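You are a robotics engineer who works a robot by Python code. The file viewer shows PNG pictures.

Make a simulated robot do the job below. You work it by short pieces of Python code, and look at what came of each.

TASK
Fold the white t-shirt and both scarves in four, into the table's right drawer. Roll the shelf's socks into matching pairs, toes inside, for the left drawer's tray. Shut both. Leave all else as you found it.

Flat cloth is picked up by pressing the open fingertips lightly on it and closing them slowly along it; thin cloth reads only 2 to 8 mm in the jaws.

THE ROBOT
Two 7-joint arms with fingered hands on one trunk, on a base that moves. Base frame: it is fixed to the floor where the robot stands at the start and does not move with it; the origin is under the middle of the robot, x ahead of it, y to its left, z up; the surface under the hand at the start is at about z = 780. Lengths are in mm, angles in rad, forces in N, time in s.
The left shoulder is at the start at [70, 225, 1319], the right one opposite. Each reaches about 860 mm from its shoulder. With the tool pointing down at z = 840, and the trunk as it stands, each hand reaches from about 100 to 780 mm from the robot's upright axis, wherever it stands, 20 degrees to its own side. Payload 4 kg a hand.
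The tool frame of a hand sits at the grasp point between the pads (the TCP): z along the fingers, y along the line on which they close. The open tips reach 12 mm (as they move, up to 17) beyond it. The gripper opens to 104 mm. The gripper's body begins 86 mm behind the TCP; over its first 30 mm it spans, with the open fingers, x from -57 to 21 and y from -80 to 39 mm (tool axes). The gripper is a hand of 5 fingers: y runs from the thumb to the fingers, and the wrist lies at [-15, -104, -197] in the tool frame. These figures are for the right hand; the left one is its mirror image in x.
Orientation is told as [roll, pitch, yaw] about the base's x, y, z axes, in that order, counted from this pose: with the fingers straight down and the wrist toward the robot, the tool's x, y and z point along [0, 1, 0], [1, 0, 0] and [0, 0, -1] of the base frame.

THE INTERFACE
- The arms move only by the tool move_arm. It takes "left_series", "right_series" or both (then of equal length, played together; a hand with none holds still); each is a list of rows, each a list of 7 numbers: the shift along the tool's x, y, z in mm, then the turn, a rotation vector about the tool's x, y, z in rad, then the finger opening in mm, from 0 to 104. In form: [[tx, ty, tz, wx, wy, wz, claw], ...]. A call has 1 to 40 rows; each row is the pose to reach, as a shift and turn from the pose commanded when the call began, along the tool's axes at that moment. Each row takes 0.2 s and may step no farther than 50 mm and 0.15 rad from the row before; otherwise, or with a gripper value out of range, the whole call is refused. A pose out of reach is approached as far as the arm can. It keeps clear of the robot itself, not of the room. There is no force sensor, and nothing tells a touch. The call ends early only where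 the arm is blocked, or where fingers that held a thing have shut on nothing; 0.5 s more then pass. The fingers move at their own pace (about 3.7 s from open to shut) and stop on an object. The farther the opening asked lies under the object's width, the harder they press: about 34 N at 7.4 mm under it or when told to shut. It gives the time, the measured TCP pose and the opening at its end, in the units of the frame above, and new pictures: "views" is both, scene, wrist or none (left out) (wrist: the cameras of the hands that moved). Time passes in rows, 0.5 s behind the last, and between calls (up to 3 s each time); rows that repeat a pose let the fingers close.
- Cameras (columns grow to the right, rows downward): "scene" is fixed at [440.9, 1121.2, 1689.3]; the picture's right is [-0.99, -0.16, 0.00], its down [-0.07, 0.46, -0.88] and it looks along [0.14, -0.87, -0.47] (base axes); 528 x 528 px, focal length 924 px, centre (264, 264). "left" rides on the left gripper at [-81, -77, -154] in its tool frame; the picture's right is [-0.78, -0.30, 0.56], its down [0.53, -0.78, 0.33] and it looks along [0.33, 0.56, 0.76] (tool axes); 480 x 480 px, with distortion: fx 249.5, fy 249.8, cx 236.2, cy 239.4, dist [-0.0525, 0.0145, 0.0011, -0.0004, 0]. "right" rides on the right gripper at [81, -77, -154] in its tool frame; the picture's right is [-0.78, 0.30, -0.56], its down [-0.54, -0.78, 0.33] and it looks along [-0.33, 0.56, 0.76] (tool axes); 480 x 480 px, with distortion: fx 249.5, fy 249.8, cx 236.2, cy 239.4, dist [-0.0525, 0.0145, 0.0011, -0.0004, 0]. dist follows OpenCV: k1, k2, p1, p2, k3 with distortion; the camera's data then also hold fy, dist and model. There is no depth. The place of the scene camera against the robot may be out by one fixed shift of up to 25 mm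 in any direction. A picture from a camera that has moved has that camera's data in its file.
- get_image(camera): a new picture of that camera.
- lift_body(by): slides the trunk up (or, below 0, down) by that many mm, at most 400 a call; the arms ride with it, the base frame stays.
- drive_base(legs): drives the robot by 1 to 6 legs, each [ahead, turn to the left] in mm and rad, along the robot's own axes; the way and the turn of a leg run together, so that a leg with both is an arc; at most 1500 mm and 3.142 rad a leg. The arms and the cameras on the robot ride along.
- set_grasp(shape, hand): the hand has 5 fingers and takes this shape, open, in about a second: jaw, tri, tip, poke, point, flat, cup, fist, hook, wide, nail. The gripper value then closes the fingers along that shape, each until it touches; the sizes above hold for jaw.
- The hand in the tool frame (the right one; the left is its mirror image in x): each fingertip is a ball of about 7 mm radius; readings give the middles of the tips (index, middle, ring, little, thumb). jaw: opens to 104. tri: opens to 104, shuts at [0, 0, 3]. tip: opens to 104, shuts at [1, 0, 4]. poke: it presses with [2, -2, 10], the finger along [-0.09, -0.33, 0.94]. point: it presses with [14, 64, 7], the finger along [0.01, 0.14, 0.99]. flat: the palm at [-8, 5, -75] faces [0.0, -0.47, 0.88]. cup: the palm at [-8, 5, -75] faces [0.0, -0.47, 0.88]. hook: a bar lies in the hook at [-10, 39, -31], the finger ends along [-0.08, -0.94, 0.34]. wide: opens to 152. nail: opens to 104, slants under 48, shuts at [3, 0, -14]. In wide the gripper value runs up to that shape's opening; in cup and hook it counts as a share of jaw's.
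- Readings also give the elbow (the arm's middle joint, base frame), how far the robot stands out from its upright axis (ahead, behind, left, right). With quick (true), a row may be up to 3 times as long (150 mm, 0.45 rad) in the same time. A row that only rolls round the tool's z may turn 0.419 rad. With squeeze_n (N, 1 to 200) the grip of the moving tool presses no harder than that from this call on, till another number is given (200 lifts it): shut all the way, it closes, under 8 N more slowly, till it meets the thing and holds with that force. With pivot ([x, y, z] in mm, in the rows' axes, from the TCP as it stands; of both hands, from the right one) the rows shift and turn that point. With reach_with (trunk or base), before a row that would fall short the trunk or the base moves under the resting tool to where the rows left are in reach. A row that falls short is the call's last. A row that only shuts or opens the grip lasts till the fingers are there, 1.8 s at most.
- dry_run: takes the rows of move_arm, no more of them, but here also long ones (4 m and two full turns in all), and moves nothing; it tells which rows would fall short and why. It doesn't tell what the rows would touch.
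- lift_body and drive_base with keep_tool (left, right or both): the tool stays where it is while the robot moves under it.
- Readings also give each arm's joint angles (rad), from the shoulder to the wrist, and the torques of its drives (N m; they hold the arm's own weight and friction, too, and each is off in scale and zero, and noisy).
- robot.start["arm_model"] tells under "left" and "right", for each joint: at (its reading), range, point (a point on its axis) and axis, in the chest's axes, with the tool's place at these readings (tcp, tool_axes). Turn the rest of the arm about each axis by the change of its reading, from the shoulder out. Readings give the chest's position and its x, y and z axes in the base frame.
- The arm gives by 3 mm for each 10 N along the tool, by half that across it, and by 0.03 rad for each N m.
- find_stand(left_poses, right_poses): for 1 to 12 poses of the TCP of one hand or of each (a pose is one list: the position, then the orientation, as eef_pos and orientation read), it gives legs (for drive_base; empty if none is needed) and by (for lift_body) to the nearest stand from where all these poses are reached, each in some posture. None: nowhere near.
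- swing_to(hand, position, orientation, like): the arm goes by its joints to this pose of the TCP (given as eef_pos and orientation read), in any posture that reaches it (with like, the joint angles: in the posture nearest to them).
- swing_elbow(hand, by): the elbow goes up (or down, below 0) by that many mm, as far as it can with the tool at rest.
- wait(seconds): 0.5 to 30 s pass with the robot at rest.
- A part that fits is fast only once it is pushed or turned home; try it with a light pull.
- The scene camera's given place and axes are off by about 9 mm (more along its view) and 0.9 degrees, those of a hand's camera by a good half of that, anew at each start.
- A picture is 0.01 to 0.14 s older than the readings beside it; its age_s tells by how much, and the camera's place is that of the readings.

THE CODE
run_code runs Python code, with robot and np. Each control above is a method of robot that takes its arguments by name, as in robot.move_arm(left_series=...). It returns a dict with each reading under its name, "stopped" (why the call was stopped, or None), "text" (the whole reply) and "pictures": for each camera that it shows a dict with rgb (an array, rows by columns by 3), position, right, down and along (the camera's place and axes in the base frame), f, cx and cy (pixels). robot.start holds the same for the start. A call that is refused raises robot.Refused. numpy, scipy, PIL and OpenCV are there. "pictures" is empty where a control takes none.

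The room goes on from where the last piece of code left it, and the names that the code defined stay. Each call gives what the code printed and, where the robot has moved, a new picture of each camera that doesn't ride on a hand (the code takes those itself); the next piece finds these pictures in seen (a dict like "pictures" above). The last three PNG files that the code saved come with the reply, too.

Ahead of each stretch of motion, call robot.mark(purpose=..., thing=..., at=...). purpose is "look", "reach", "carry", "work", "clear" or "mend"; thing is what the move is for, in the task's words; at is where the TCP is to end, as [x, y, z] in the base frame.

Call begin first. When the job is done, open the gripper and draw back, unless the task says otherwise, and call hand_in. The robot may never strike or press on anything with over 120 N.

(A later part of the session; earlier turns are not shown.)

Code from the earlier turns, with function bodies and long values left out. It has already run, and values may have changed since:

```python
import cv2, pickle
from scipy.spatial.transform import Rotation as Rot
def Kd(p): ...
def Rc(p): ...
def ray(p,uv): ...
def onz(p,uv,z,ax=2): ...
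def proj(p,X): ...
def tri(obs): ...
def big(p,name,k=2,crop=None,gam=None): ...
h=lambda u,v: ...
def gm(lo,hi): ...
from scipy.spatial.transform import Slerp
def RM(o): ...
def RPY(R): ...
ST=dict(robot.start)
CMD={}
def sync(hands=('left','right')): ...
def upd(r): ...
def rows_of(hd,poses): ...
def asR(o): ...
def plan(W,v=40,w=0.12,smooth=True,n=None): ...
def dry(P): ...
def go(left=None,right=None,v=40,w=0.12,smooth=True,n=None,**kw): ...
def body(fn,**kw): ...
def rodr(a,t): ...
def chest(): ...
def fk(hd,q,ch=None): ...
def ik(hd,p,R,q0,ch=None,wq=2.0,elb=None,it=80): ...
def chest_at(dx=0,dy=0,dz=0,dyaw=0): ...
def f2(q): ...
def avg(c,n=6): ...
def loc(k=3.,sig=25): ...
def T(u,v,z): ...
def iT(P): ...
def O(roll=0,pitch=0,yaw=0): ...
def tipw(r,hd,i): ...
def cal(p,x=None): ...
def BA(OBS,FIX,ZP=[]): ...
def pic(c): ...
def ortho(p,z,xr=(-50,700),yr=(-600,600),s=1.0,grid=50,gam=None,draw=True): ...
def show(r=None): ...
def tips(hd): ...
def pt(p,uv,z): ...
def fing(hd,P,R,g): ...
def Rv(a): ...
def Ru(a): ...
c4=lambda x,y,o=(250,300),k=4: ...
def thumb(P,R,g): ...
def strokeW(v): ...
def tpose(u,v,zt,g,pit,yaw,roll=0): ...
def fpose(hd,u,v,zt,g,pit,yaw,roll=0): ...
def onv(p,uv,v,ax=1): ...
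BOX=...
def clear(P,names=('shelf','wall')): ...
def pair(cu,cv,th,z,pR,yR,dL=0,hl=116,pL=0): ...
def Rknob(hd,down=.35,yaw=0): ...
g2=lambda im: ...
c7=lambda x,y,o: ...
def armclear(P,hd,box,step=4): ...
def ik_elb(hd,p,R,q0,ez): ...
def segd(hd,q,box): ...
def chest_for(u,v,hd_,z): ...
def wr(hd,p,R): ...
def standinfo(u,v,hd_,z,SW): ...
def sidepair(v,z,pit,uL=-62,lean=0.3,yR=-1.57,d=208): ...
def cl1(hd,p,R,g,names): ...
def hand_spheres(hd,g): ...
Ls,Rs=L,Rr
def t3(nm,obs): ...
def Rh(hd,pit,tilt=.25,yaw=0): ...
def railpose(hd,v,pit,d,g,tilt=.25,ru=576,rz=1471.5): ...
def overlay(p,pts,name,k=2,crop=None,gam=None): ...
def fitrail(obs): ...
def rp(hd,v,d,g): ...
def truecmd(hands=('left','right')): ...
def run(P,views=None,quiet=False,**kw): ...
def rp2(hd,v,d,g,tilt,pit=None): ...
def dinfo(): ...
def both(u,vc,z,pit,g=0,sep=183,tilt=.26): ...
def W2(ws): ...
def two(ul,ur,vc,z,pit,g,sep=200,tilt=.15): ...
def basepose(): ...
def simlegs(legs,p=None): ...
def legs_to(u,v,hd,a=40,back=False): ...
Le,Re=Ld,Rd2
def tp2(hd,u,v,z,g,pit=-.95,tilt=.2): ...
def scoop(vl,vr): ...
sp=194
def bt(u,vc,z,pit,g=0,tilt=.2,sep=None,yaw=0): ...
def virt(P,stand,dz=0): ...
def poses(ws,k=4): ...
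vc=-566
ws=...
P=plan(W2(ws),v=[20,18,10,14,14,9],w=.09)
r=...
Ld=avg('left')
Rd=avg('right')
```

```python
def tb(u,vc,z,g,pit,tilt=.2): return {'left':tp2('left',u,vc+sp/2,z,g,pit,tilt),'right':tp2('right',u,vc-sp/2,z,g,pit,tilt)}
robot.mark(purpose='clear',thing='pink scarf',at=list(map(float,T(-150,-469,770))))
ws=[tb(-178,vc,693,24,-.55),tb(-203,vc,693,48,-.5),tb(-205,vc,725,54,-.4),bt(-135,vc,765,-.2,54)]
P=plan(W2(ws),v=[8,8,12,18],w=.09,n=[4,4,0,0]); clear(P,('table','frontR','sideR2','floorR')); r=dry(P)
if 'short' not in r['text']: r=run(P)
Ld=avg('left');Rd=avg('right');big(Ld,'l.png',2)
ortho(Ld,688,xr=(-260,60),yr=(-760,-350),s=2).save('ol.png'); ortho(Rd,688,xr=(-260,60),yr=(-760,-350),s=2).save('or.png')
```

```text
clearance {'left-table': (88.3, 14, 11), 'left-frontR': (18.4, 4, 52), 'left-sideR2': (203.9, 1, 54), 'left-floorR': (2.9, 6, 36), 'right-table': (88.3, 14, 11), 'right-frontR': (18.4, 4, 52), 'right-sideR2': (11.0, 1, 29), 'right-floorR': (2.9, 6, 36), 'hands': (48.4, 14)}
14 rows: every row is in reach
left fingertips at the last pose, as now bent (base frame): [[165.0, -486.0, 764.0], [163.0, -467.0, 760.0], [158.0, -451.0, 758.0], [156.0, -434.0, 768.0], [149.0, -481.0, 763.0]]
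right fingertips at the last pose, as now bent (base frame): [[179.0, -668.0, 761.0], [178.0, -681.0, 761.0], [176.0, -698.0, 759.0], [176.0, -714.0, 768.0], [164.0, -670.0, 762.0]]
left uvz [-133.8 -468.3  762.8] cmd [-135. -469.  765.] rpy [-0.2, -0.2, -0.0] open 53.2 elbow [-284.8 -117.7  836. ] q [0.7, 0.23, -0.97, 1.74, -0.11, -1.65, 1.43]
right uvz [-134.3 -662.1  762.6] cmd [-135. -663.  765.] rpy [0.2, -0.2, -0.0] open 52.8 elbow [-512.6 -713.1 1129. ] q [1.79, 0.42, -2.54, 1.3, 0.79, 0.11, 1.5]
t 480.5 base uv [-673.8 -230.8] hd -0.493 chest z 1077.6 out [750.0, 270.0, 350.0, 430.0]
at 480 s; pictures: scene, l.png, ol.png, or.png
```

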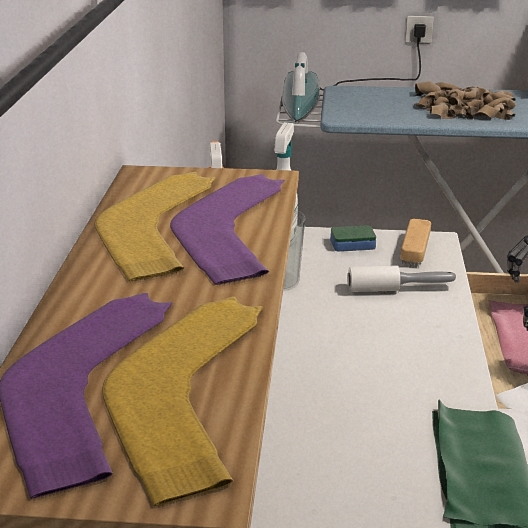

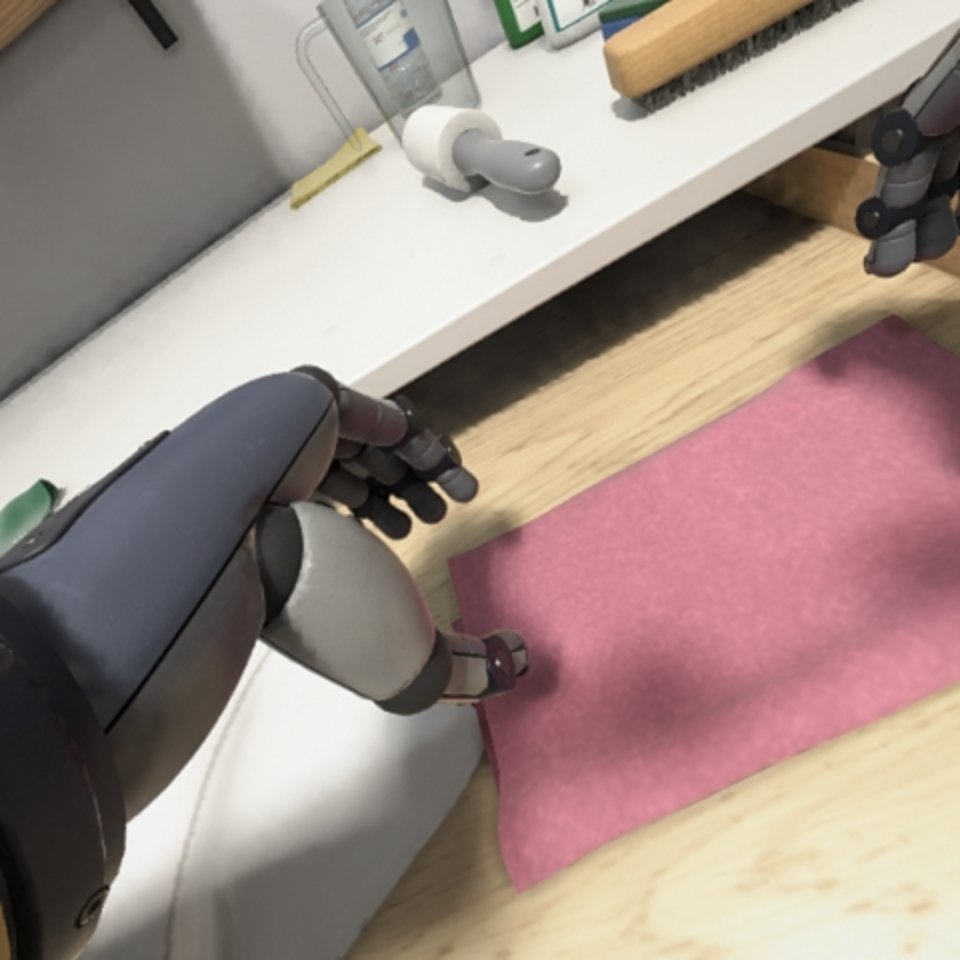

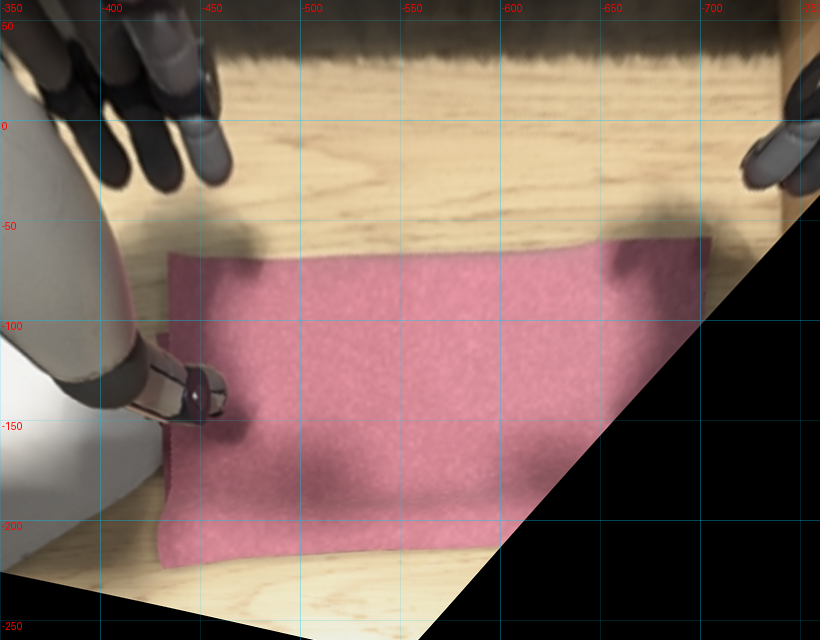

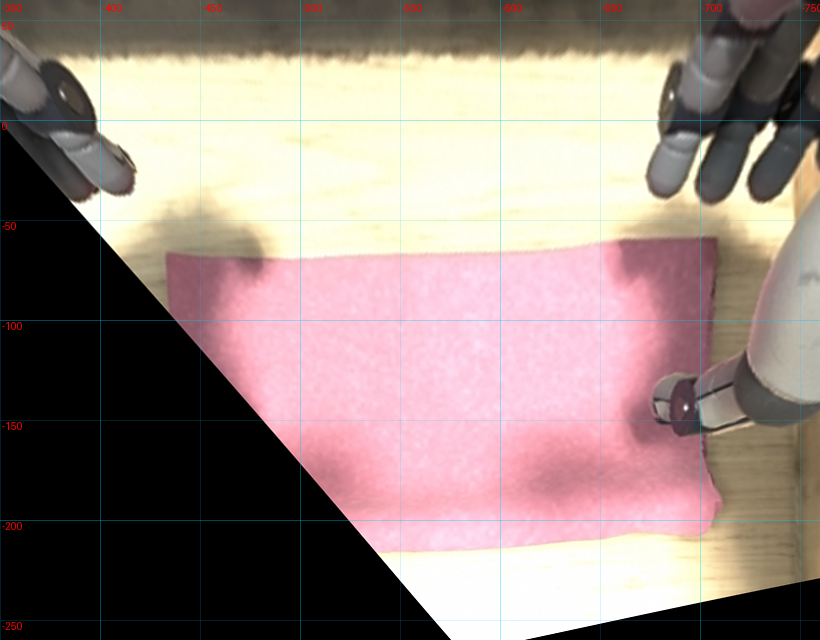

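```python
big(Ld,'l.png',6,crop=(205,260,300,455));big(Rd,'r.png',2)
robot.mark(purpose='work',thing='pink scarf',at=list(map(float,T(-80,-469,694))))
ws=[bt(-152,vc,722,-.04,54,.17),bt(-152,vc,694.5,-.04,54,.17),bt(-152,vc,694.5,-.04,54,.17),bt(-82,vc,694.5,-.04,54,.17),bt(-82,vc,694.5,-.04,54,.17),bt(-88,vc,722,-.12,54,.17),bt(-170,vc+30,820,-.5,62,yaw=-.15)]
P=plan(W2(ws),v=[14,8,8,10,8,10,25],w=.1,n=[0,0,1,0,1,0,0]); clear(P,('table','frontR','sideR2','floorR')); r=dry(P)
if 'short' not in r['text']: r=run(P)
Ld=avg('left');Rd=avg('right')
ortho(Ld,688,xr=(-340,60),yr=(-760,-300),s=2).save('ol.png')
```

```text
clearance {'left-table': (34.7, 17, 31), 'left-frontR': (105.0, 7, 52), 'left-sideR2': (220.1, 7, 54), 'left-floorR': (1.1, 7, 36), 'right-table': (34.7, 17, 31), 'right-frontR': (105.0, 7, 52), 'right-sideR2': (8.4, 7, 31), 'right-floorR': (1.1, 7, 36), 'hands': (38.4, 4)}
25 rows: every row is in reach
left fingertips at the last pose, as now bent (base frame): [[161.0, -459.0, 832.0], [164.0, -443.0, 829.0], [165.0, -425.0, 830.0], [164.0, -409.0, 839.0], [101.0, -449.0, 799.0]]
right fingertips at the last pose, as now bent (base frame): [[147.0, -640.0, 832.0], [148.0, -656.0, 830.0], [146.0, -674.0, 830.0], [143.0, -690.0, 839.0], [87.0, -641.0, 800.0]]
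left uvz [-155.1 -439.4  819.4] cmd [-155.5 -440.1  820. ] rpy [-0.2, -0.5, -0.15] open 60.6 elbow [-276.   -68.2  841. ] q [0.67, 0.38, -1.09, 2.03, -0.33, -1.63, 1.4]
right uvz [-184.1 -631.4  818.1] cmd [-184.5 -631.9  820. ] rpy [0.2, -0.5, -0.15] open 60.0 elbow [-609.3 -771.  1102. ] q [1.71, 0.78, -2.22, 1.82, -0.25, -0.46, 2.2]
t 486.7 base uv [-673.9 -230.9] hd -0.493 chest z 1080.4 out [680.0, 270.0, 400.0, 530.0]
at 487 s; pictures: scene, l.png, r.png, ol.png
```

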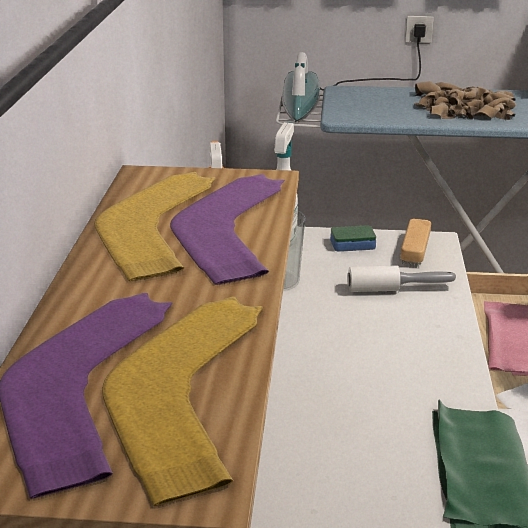

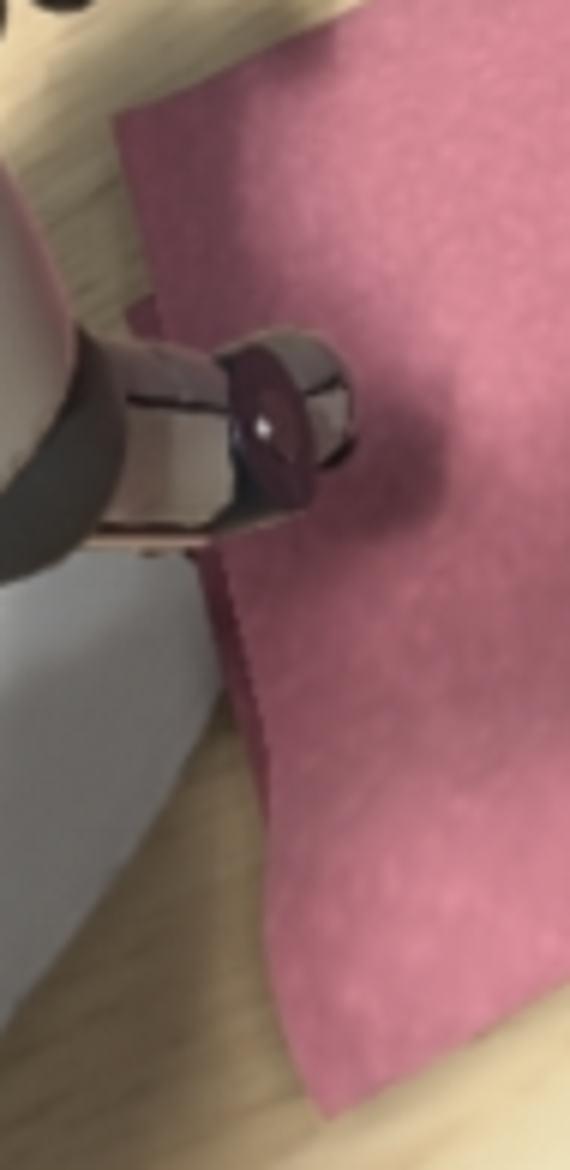

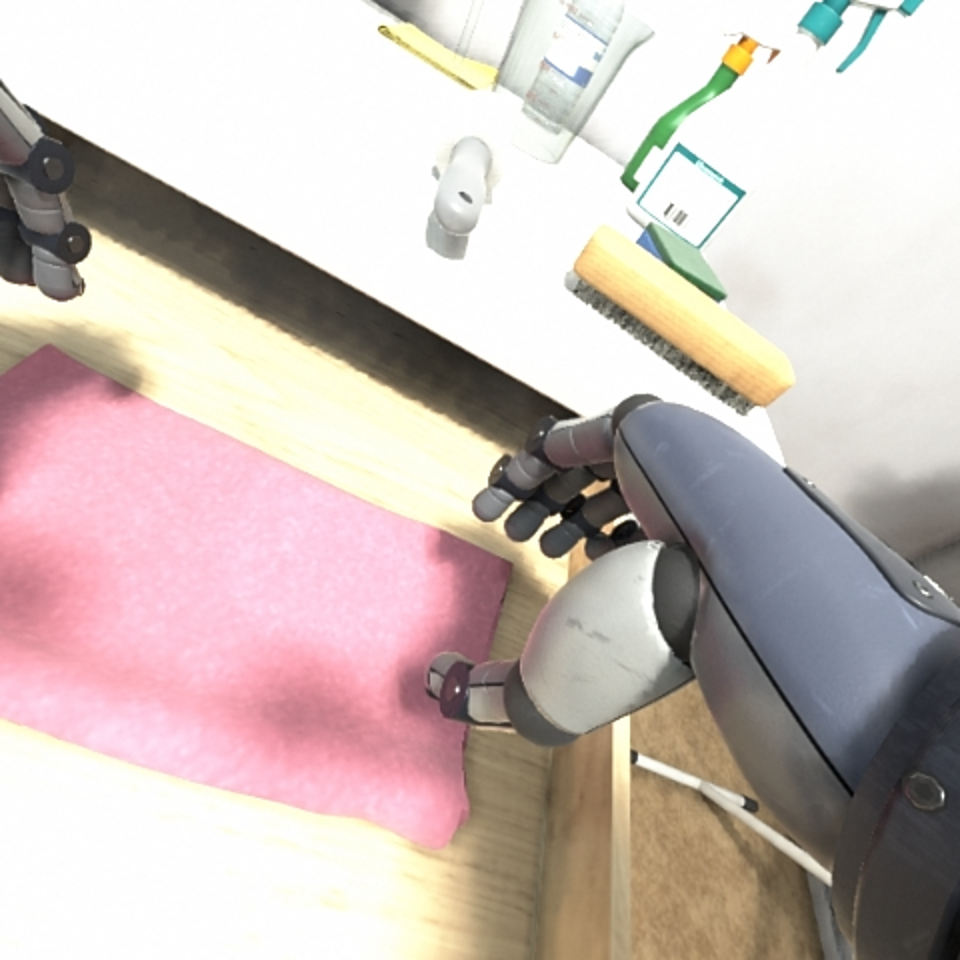

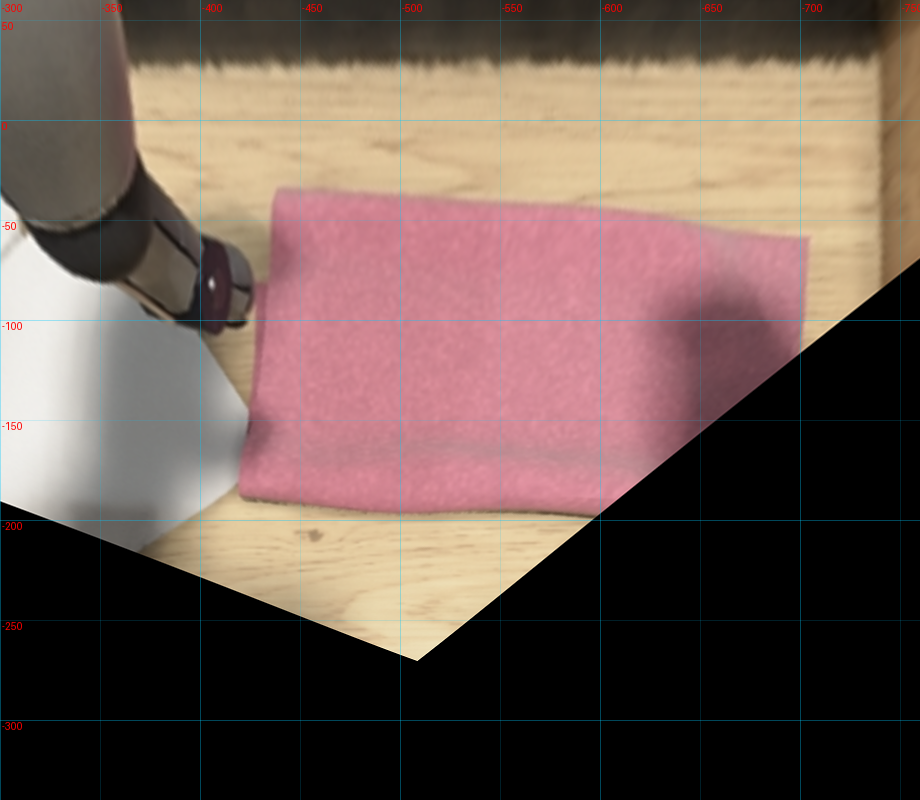

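```python
def sweep(pa,pb,xr,yr,zs,s=1.0,ch=2,sig=6):
    out=[]
    for z in zs:
        a=np.array(ortho(pa,z,xr,yr,s,draw=False)).astype(np.float32)[...,ch]; b=np.array(ortho(pb,z,xr,yr,s,draw=False)).astype(np.float32)[...,ch]
        a=a-cv2.GaussianBlur(a,(0,0),sig); b=b-cv2.GaussianBlur(b,(0,0),sig)
        out.append((a*b).sum()/np.sqrt((a*a).sum()*(b*b).sum()))
    return np.array(out)
zs=np.arange(660,700,2.)
print(iT(Ld['position']),iT(Rd['position']))
for xr,yr in (((-25,20),(-620,-470)),((-240,-202),(-520,-440))):
    c=sweep(Ld,Rd,xr,yr,zs); print(zs[c.argmax()],c.round(2))
    c=sweep(Ld,Ls,xr,yr,zs); print('vs old',zs[c.argmax()],c.round(2))
ortho(Rd,688,xr=(-340,60),yr=(-760,-300),s=2).save('or.png'); big(Ld,'l.png',2); S=avg('scene'); big(S,'s.png',8,crop=(470,285,528,395))
```

```text
[-311.  -468.4  923.2] [-321.8 -560.5  931. ]
696.0 [0.3 0.3 0.3 0.4 0.4 0.5 0.5 0.6 0.6 0.6 0.7 0.7 0.6 0.6 0.6 0.6 0.5 0.8 0.9 0.8]
vs old 678.0 [ 0.   0.   0.   0.  -0.  -0.   0.   0.   0.   0.1  0.  -0.  -0.2 -0.2 -0.1 -0.1 -0.1 -0.  -0.  -0. ]
664.0 [ 0.   0.1  0.1  0.1  0.   0.   0.   0.   0.  -0.  -0.  -0.  -0.  -0.  -0.  -0.  -0.  -0.   0.   0. ]
vs old 694.0 [ 0.1  0.1  0.1  0.1  0.  -0.  -0.1 -0.1 -0.1 -0.1 -0.2 -0.2 -0.2 -0.1  0.   0.1  0.1  0.1  0.1 -0. ]
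at 487 s; pictures: or.png, l.png, s.png
```

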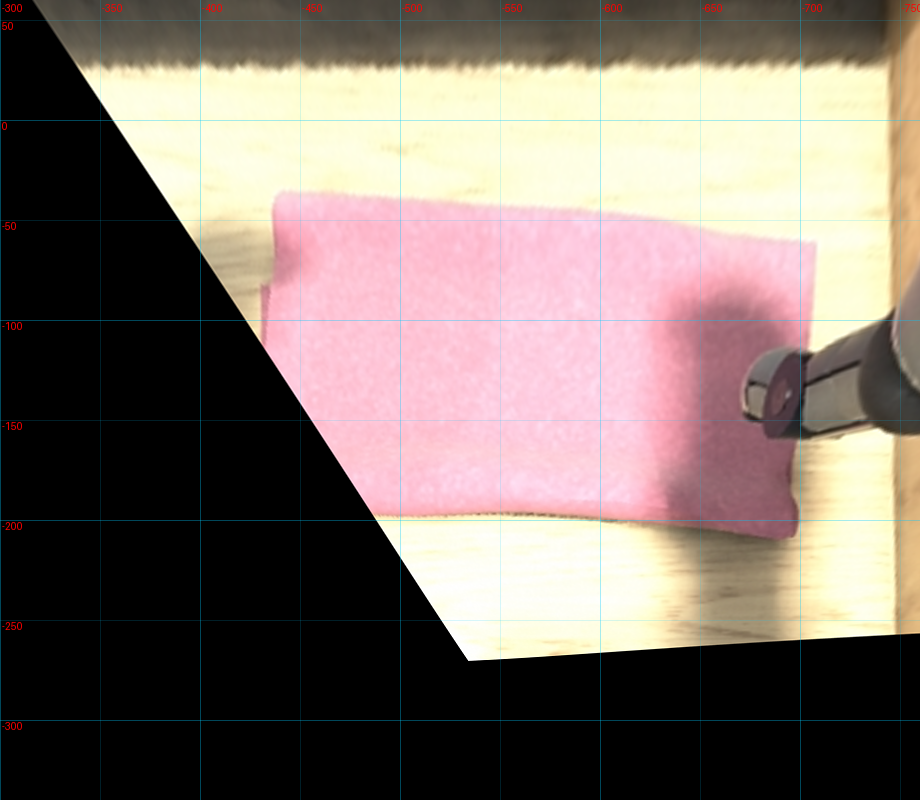

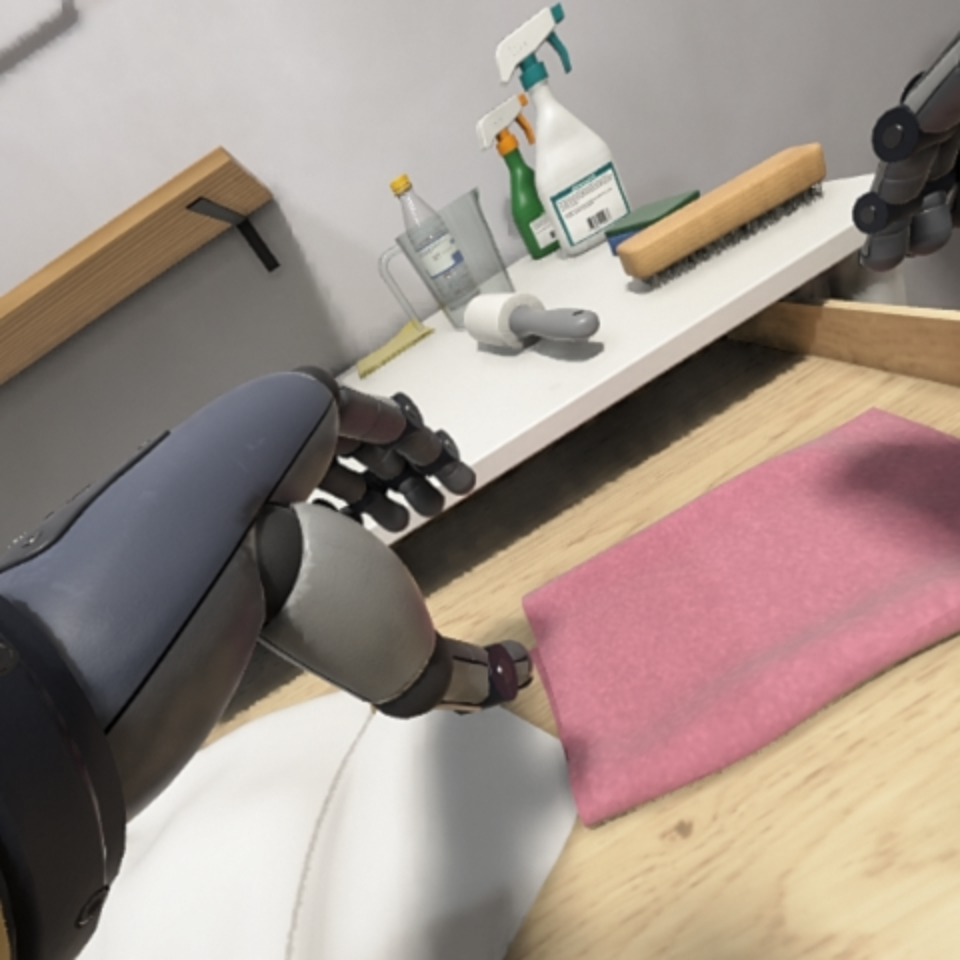

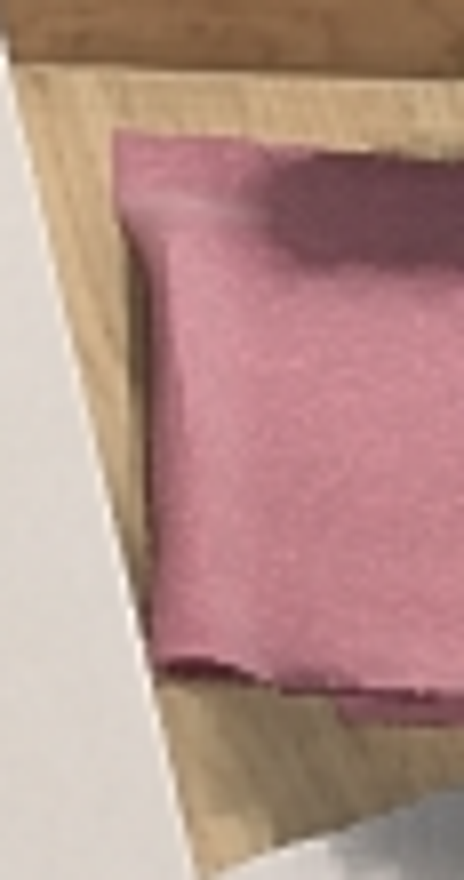

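```python
BOX['floorR']=([-340,-757,600],[140,-30,675]); BOX['greenover']=([-32,-155,752],[0,125,792])
robot.mark(purpose='reach',thing='green scarf',at=list(map(float,T(-5,82,790))))
r=body('swing_elbow',hand='right',by=-190)
r=body('drive_base',legs=[[0,.70]])
Ld=avg('left');Rd=avg('right');big(Ld,'l.png',2);big(Rd,'r.png',2)
```

```text
left uvz [-154.7 -439.6  819. ] cmd [-154.7 -439.6  819. ] rpy [-0.2, -0.5, -0.15] open 60.6 elbow [-275.   -68.3  839. ] q [0.68, 0.38, -1.09, 2.03, -0.33, -1.63, 1.4]
right uvz [-183.8 -631.2  818.2] cmd [-183.8 -631.2  818.2] rpy [0.2, -0.5, -0.15] open 60.0 elbow [-670.2 -741.3  911. ] q [0.77, 0.8, -0.95, 1.83, 0.55, -0.6, 0.75]
t 488.9 base uv [-673.9 -230.9] hd -0.493 chest z 1078.0 out [680.0, 270.0, 400.0, 530.0]
left uvz [-140.   -59.2  819.1] cmd [-140.   -59.2  819.1] rpy [-0.2, -0.5, 0.55] open 60.6 elbow [-470.1  148.1  839. ] q [0.67, 0.38, -1.09, 2.03, -0.33, -1.63, 1.39]
right uvz [ -39.7 -224.8  817.9] cmd [ -39.7 -224.8  817.9] rpy [0.2, -0.5, 0.55] open 60.0 elbow [-343.2 -621.7  911. ] q [0.77, 0.8, -0.95, 1.83, 0.54, -0.6, 0.75]
t 491.4 base uv [-672.6 -228.7] hd 0.194 chest z 1077.9 out [680.0, 270.0, 400.0, 530.0]
at 491 s; pictures: scene, l.png, r.png
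```

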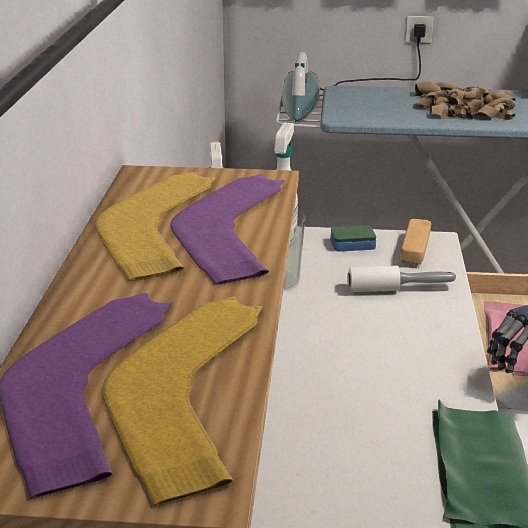

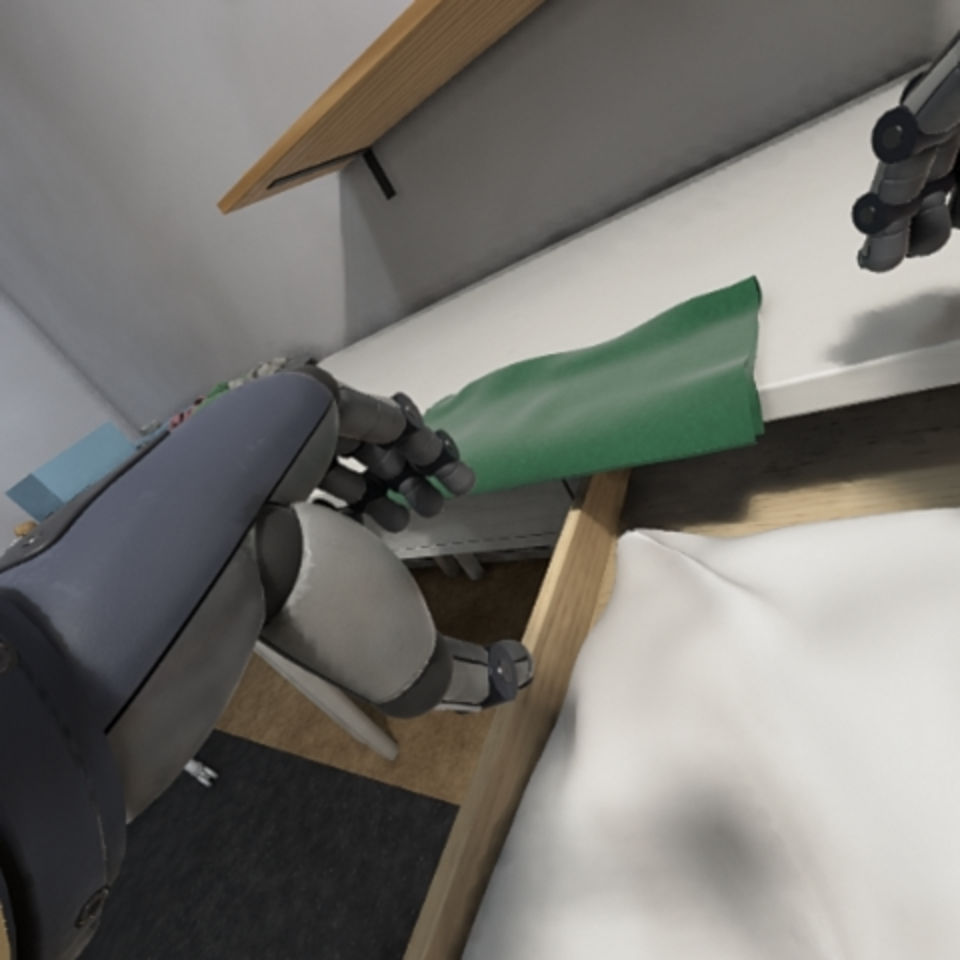

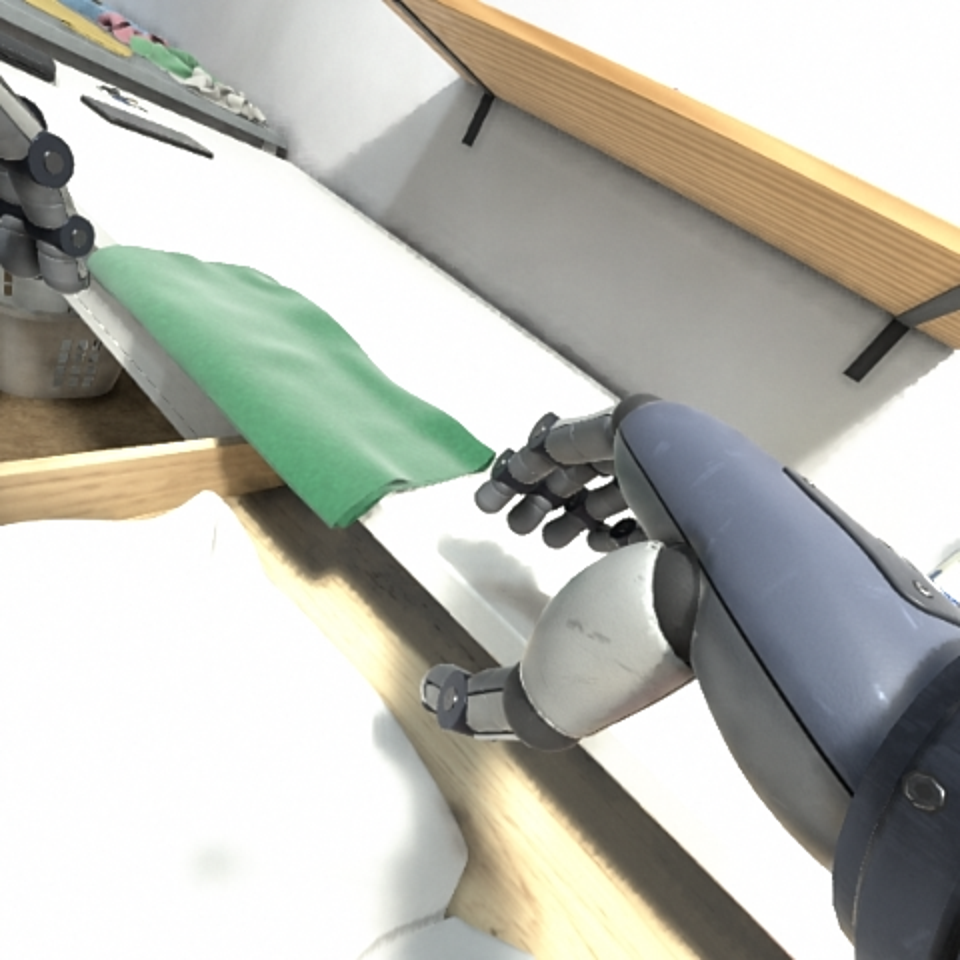

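```python
t3('tip outer',[(Ld,(755,441)),(Rd,(331,527)),(Le,(528,418)),(Re,(266,340))])
t3('tip 2',[(Ld,(765,433)),(Rd,(345,527))])
for a in ((331,527),(345,527),(358,517),(345,500),(372,490),(392,481),(405,483),(385,495)): print(a,onv(Rd,h(*a),-150,1).round(1))
big(Rd,'r.png',8,crop=(140,215,260,285)); big(Ld,'l.png',8,crop=(330,130,400,240))
```

```text
tip outer [ -22.5 -147.   766.7] [0.4, 1.1, 0.6, 1.7]
tip 2 [ -19.6 -151.2  769.7] [0.9, 0.9]
(331, 527) [ -29.  -150.   772.9]
(345, 527) [ -17.7 -150.   769. ]
(358, 517) [ -11.  -150.   773.8]
(345, 500) [ -28.5 -150.   790.5]
(372, 490) [ -11.1 -150.   792.4]
(392, 481) [   2.3 -150.   795.3]
(405, 483) [  15.9 -150.   790.7]
(385, 495) [   2.8 -150.   785.4]
at 491 s; pictures: r.png, l.png
```

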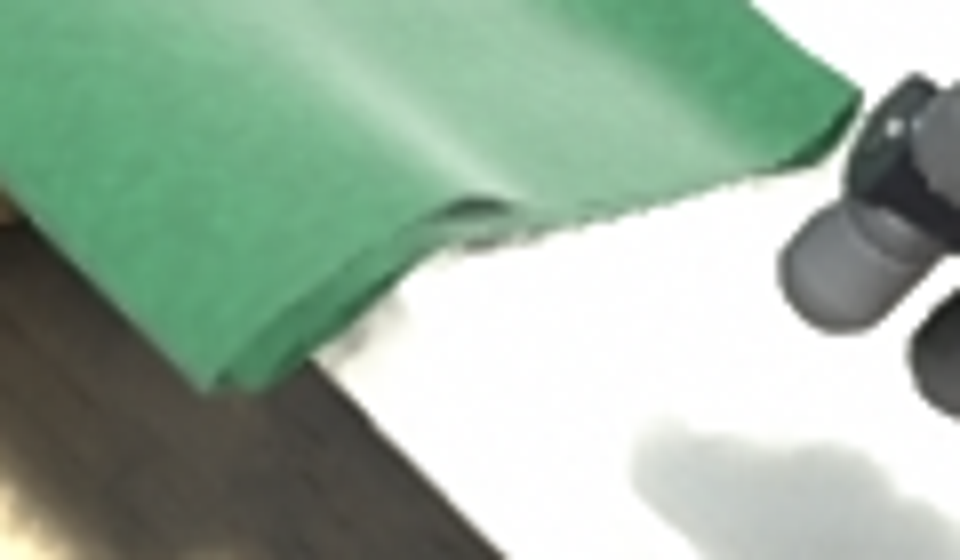

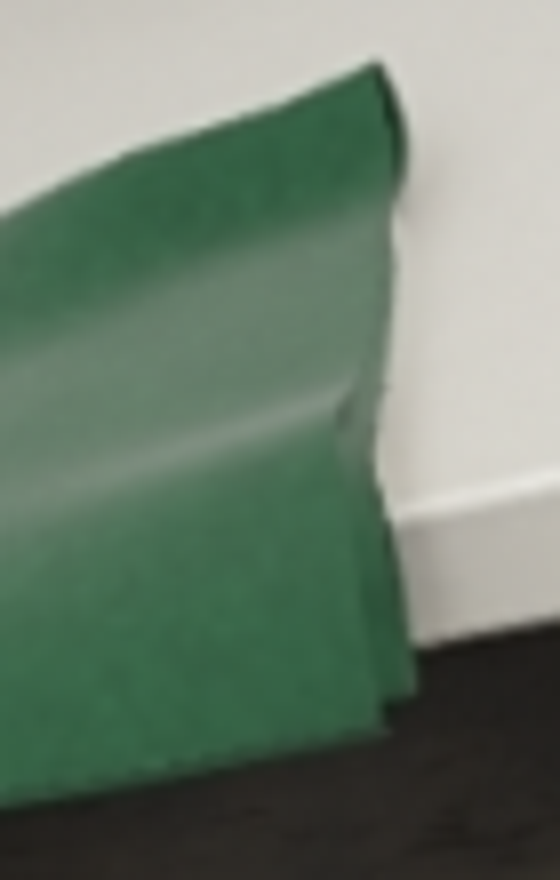

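```python
W={}
for hd,v_,mid in (('left',82,(T(-120,40,815),Rh('left',-.75,.2,.25),64)),('right',-110,(T(-85,-165,822),Rh('right',-.75,.2,.25),64))):
    W[hd]=[mid,tp2(hd,-70,v_,754,66),tp2(hd,-42,v_,747,66),tp2(hd,-10,v_,745,66),tp2(hd,-9,v_,770,40),tp2(hd,-7,v_,785,16),tp2(hd,-6,v_,787,0),(None,None,None)]
P=plan(W,v=[25,22,12,10,7,5,5,5],n=[0,0,0,0,5,5,4,2]); clear(P,('table','frontR','sideR','shirt')); r=dry(P)
if 'short' not in r['text']: r=run(P,squeeze_n=25)
Ld=avg('left');Rd=avg('right');big(Ld,'l.png',2);big(Rd,'r.png',2)
```

```text
clearance {'left-table': (-0.8, 22, 36), 'left-frontR': (107.6, 4, 53), 'left-sideR': (54.3, 2, 36), 'left-shirt': (51.5, 1, 36), 'right-table': (-0.8, 22, 36), 'right-frontR': (55.7, 8, 53), 'right-sideR': (60.5, 13, 36), 'right-shirt': (1.2, 13, 36), 'hands': (47.6, 9)}
30 rows: every row is in reach
left fingertips at the last pose, as now bent (base frame): [[265.0, 77.0, 824.0], [267.0, 94.0, 822.0], [265.0, 112.0, 823.0], [258.0, 127.0, 830.0], [221.0, 80.0, 762.0]]
right fingertips at the last pose, as now bent (base frame): [[278.0, -102.0, 825.0], [283.0, -119.0, 823.0], [285.0, -136.0, 825.0], [280.0, -153.0, 831.0], [235.0, -112.0, 763.0]]
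ENDED EARLY: stopped in row 9 (right hand): the arm was blocked; the commanded pose is now the measured one []
STOPPED: stopped in row 9 (right hand): the arm was blocked; the commanded pose is now the measured one
left uvz [-61.8  80.  795.5] cmd [-61.8  80.  795.5] rpy [-0.21, -0.91, 0.05] open 65.4 elbow [-563.2  242.5  865. ] q [0.49, 0.76, -0.83, 1.66, -0.92, -0.33, 1.93]
right uvz [ -56.8 -116.1  796. ] cmd [ -56.8 -116.1  796. ] rpy [0.2, -0.92, 0.05] open 64.0 elbow [-421.9 -444.2  778. ] q [0.38, 0.15, -0.84, 1.66, -0.99, -0.89, 1.4]
t 493.6 base uv [-672.7 -228.7] hd 0.194 chest z 1078.1 out [700.0, 270.0, 520.0, 330.0]
at 494 s; pictures: scene, l.png, r.png
```

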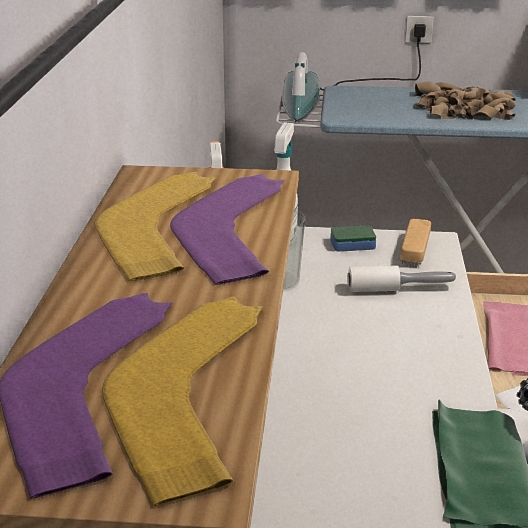

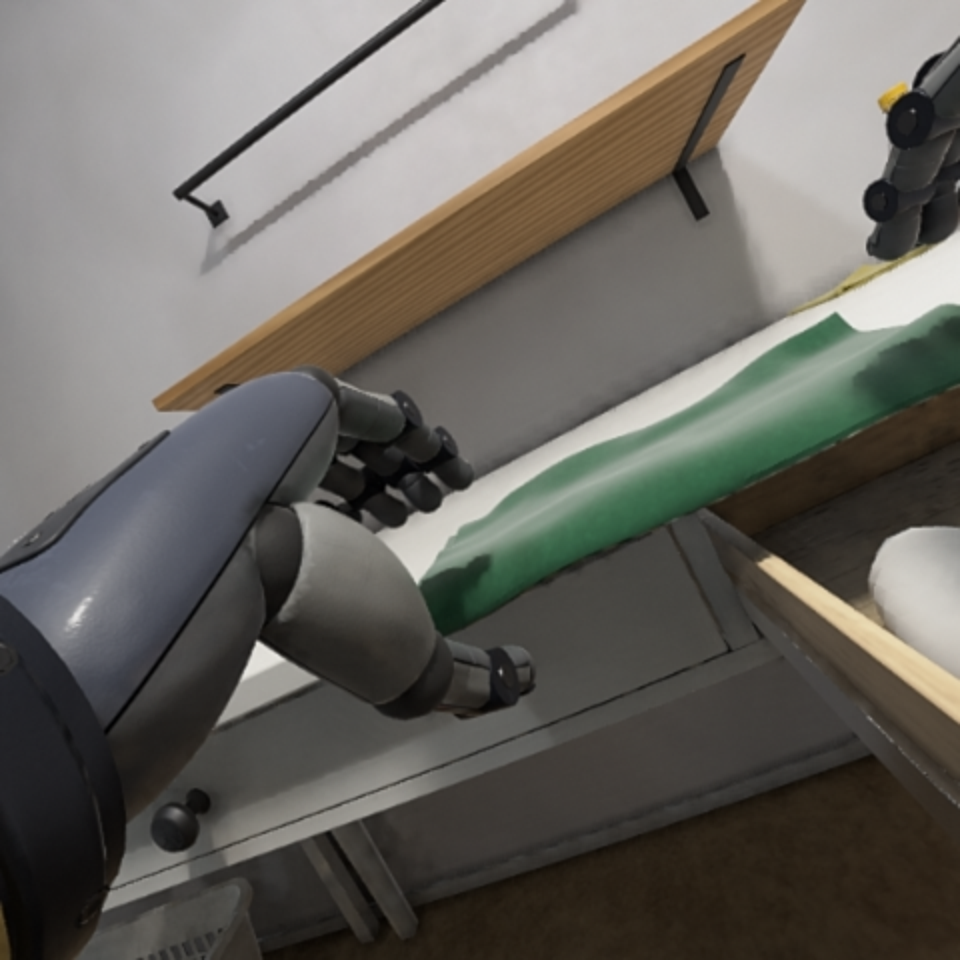

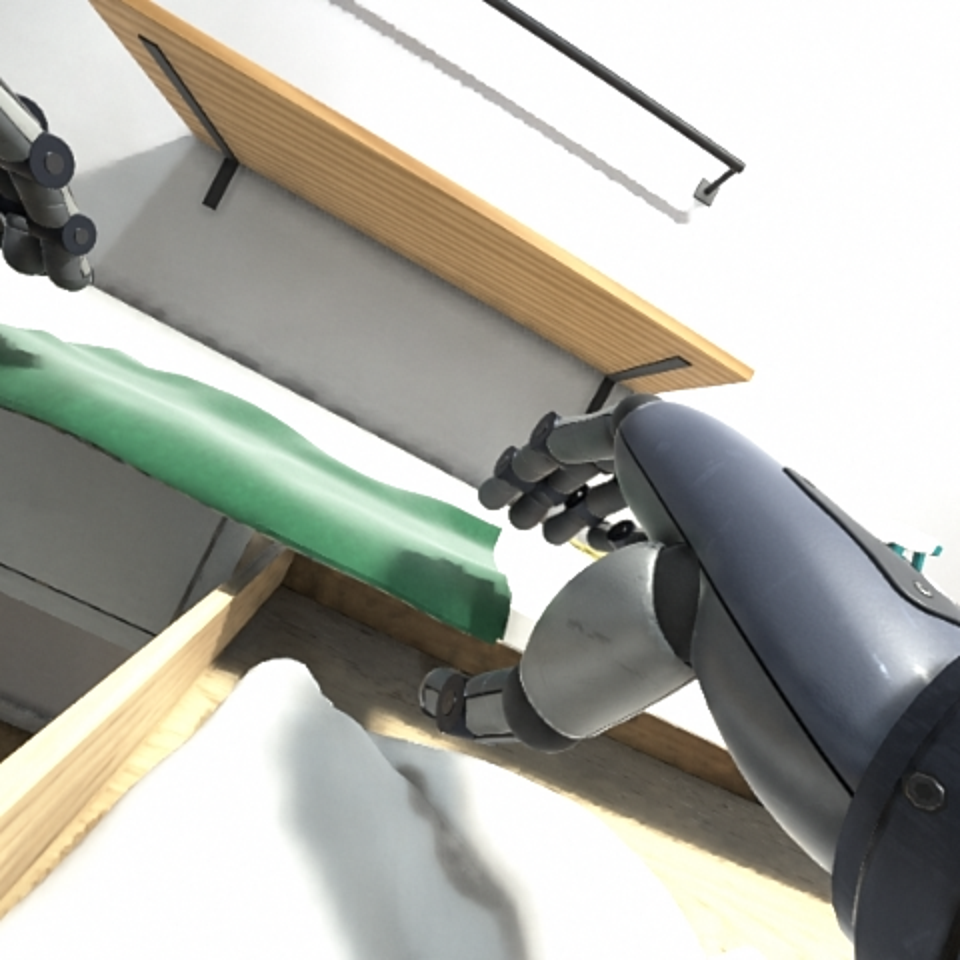

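```python
CMD['left'][2]=66;CMD['right'][2]=66
J=iT(fk('right',np.array(ST['right_joint angles']))[2]); print(J[[1,3,5]].round(), ST['right_joint torques'])
robot.mark(purpose='mend',thing='green scarf',at=list(map(float,ST['right_eef_pos'])))
r=body('swing_elbow',hand='right',by=140)
W={}
for hd,v_ in (('left',82),('right',-110)):
    W[hd]=[tp2(hd,-45,v_,748,66),tp2(hd,-10,v_,745,66),tp2(hd,-9,v_,770,40),tp2(hd,-7,v_,785,16),tp2(hd,-6,v_,787,0),(None,None,None)]
P=plan(W,v=[12,10,7,5,5,5],n=[0,0,5,5,4,2]); clear(P,('table','frontR','sideR','shirt')); r=dry(P);armclear(P,'right','frontR');armclear(P,'left','frontR')
S=avg('scene');big(S,'s.png',8,crop=(470,265,528,395))
```

```text
[[-561. -436. 1078.]
 [-422. -445.  779.]
 [-268. -179.  829.]] [14.59, -1.12, 4.79, 4.27, -0.87, 0.48, -0.16]
left uvz [-60.4  80.1 795.3] cmd [-60.4  80.1 795.3] rpy [-0.21, -0.91, 0.05] open 65.4 elbow [-562.1  243.4  865. ] q [0.5, 0.76, -0.84, 1.66, -0.92, -0.34, 1.92]
right uvz [ -55.7 -116.2  794.7] cmd [ -55.7 -116.2  794.7] rpy [0.2, -0.92, 0.05] open 64.0 elbow [-274.  -476.6  917. ] q [1.05, 0.35, -1.72, 1.66, -0.58, -1.41, 1.95]
t 495.4 base uv [-672.6 -228.7] hd 0.194 chest z 1077.4 out [700.0, 270.0, 520.0, 380.0]
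clearance {'left-table': (-0.8, 15, 36), 'left-frontR': (127.0, 1, 54), 'left-sideR': (81.2, 7, 54), 'left-shirt': (86.0, 7, 54), 'right-table': (-0.8, 15, 36), 'right-frontR': (63.1, 1, 53), 'right-sideR': (60.5, 6, 36), 'right-shirt': (1.2, 6, 36), 'hands': (47.6, 4)}
23 rows: every row is in reach
left fingertips at the last pose, as now bent (base frame): [[267.0, 77.0, 826.0], [268.0, 94.0, 824.0], [267.0, 111.0, 825.0], [260.0, 127.0, 832.0], [220.0, 79.0, 760.0]]
right fingertips at the last pose, as now bent (base frame): [[280.0, -103.0, 827.0], [284.0, -119.0, 826.0], [285.0, -137.0, 826.0], [280.0, -153.0, 833.0], [235.0, -113.0, 762.0]]
arm axis to frontR 110 last q [1.07, 0.29, -1.7, 1.45, -0.58, -1.33, 2.01]
arm axis to frontR 190 last q [0.67, 0.67, -0.94, 1.4, -1.35, -0.26, 2.4]
at 495 s; pictures: scene, s.png
```

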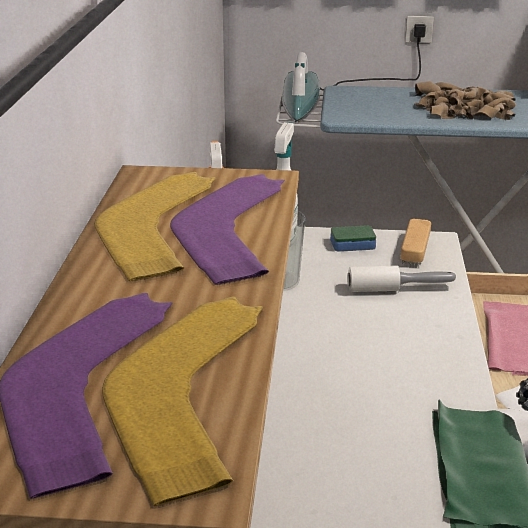

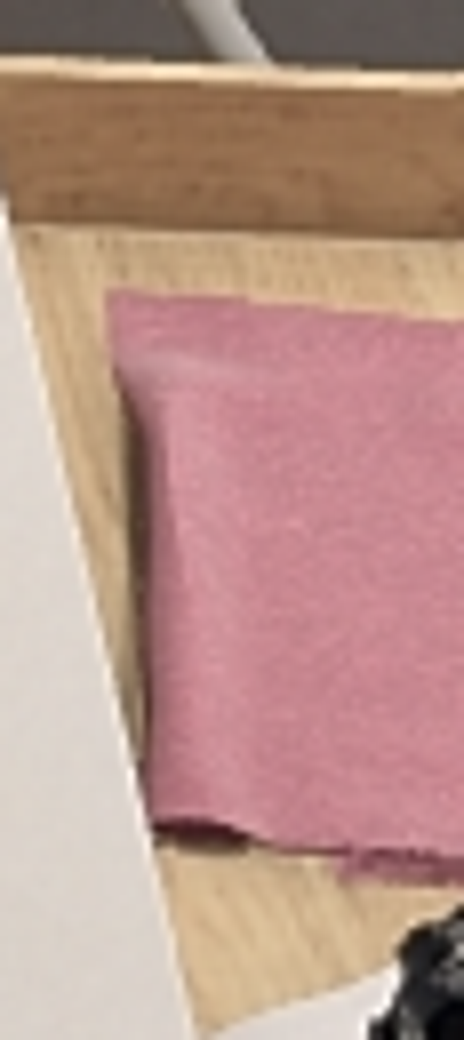

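```python
robot.mark(purpose='reach',thing='green scarf',at=list(map(float,T(-5,82,790))))
r=run(P,squeeze_n=25)
Ld=avg('left');Rd=avg('right');big(Ld,'l.png',2);big(Rd,'r.png',2)
```

```text
left uvz [ -4.   82.  795.7] cmd [ -4.1  82.7 795.2] rpy [-0.2, -0.95, -0.0] open 5.9 elbow [-525.2  188.4  832. ] q [0.51, 0.53, -0.61, 1.39, -1.29, -0.06, 2.1]
right uvz [  -4.7 -111.7  796.9] cmd [  -4.1 -110.7  795.2] rpy [0.19, -0.95, 0.0] open 2.7 elbow [-270.5 -455.8  922. ] q [1.07, 0.29, -1.69, 1.46, -0.58, -1.32, 2.0]
t 502.4 base uv [-672.6 -228.7] hd 0.194 chest z 1078.3 out [740.0, 270.0, 460.0, 370.0]
at 503 s; pictures: scene, l.png, r.png
```

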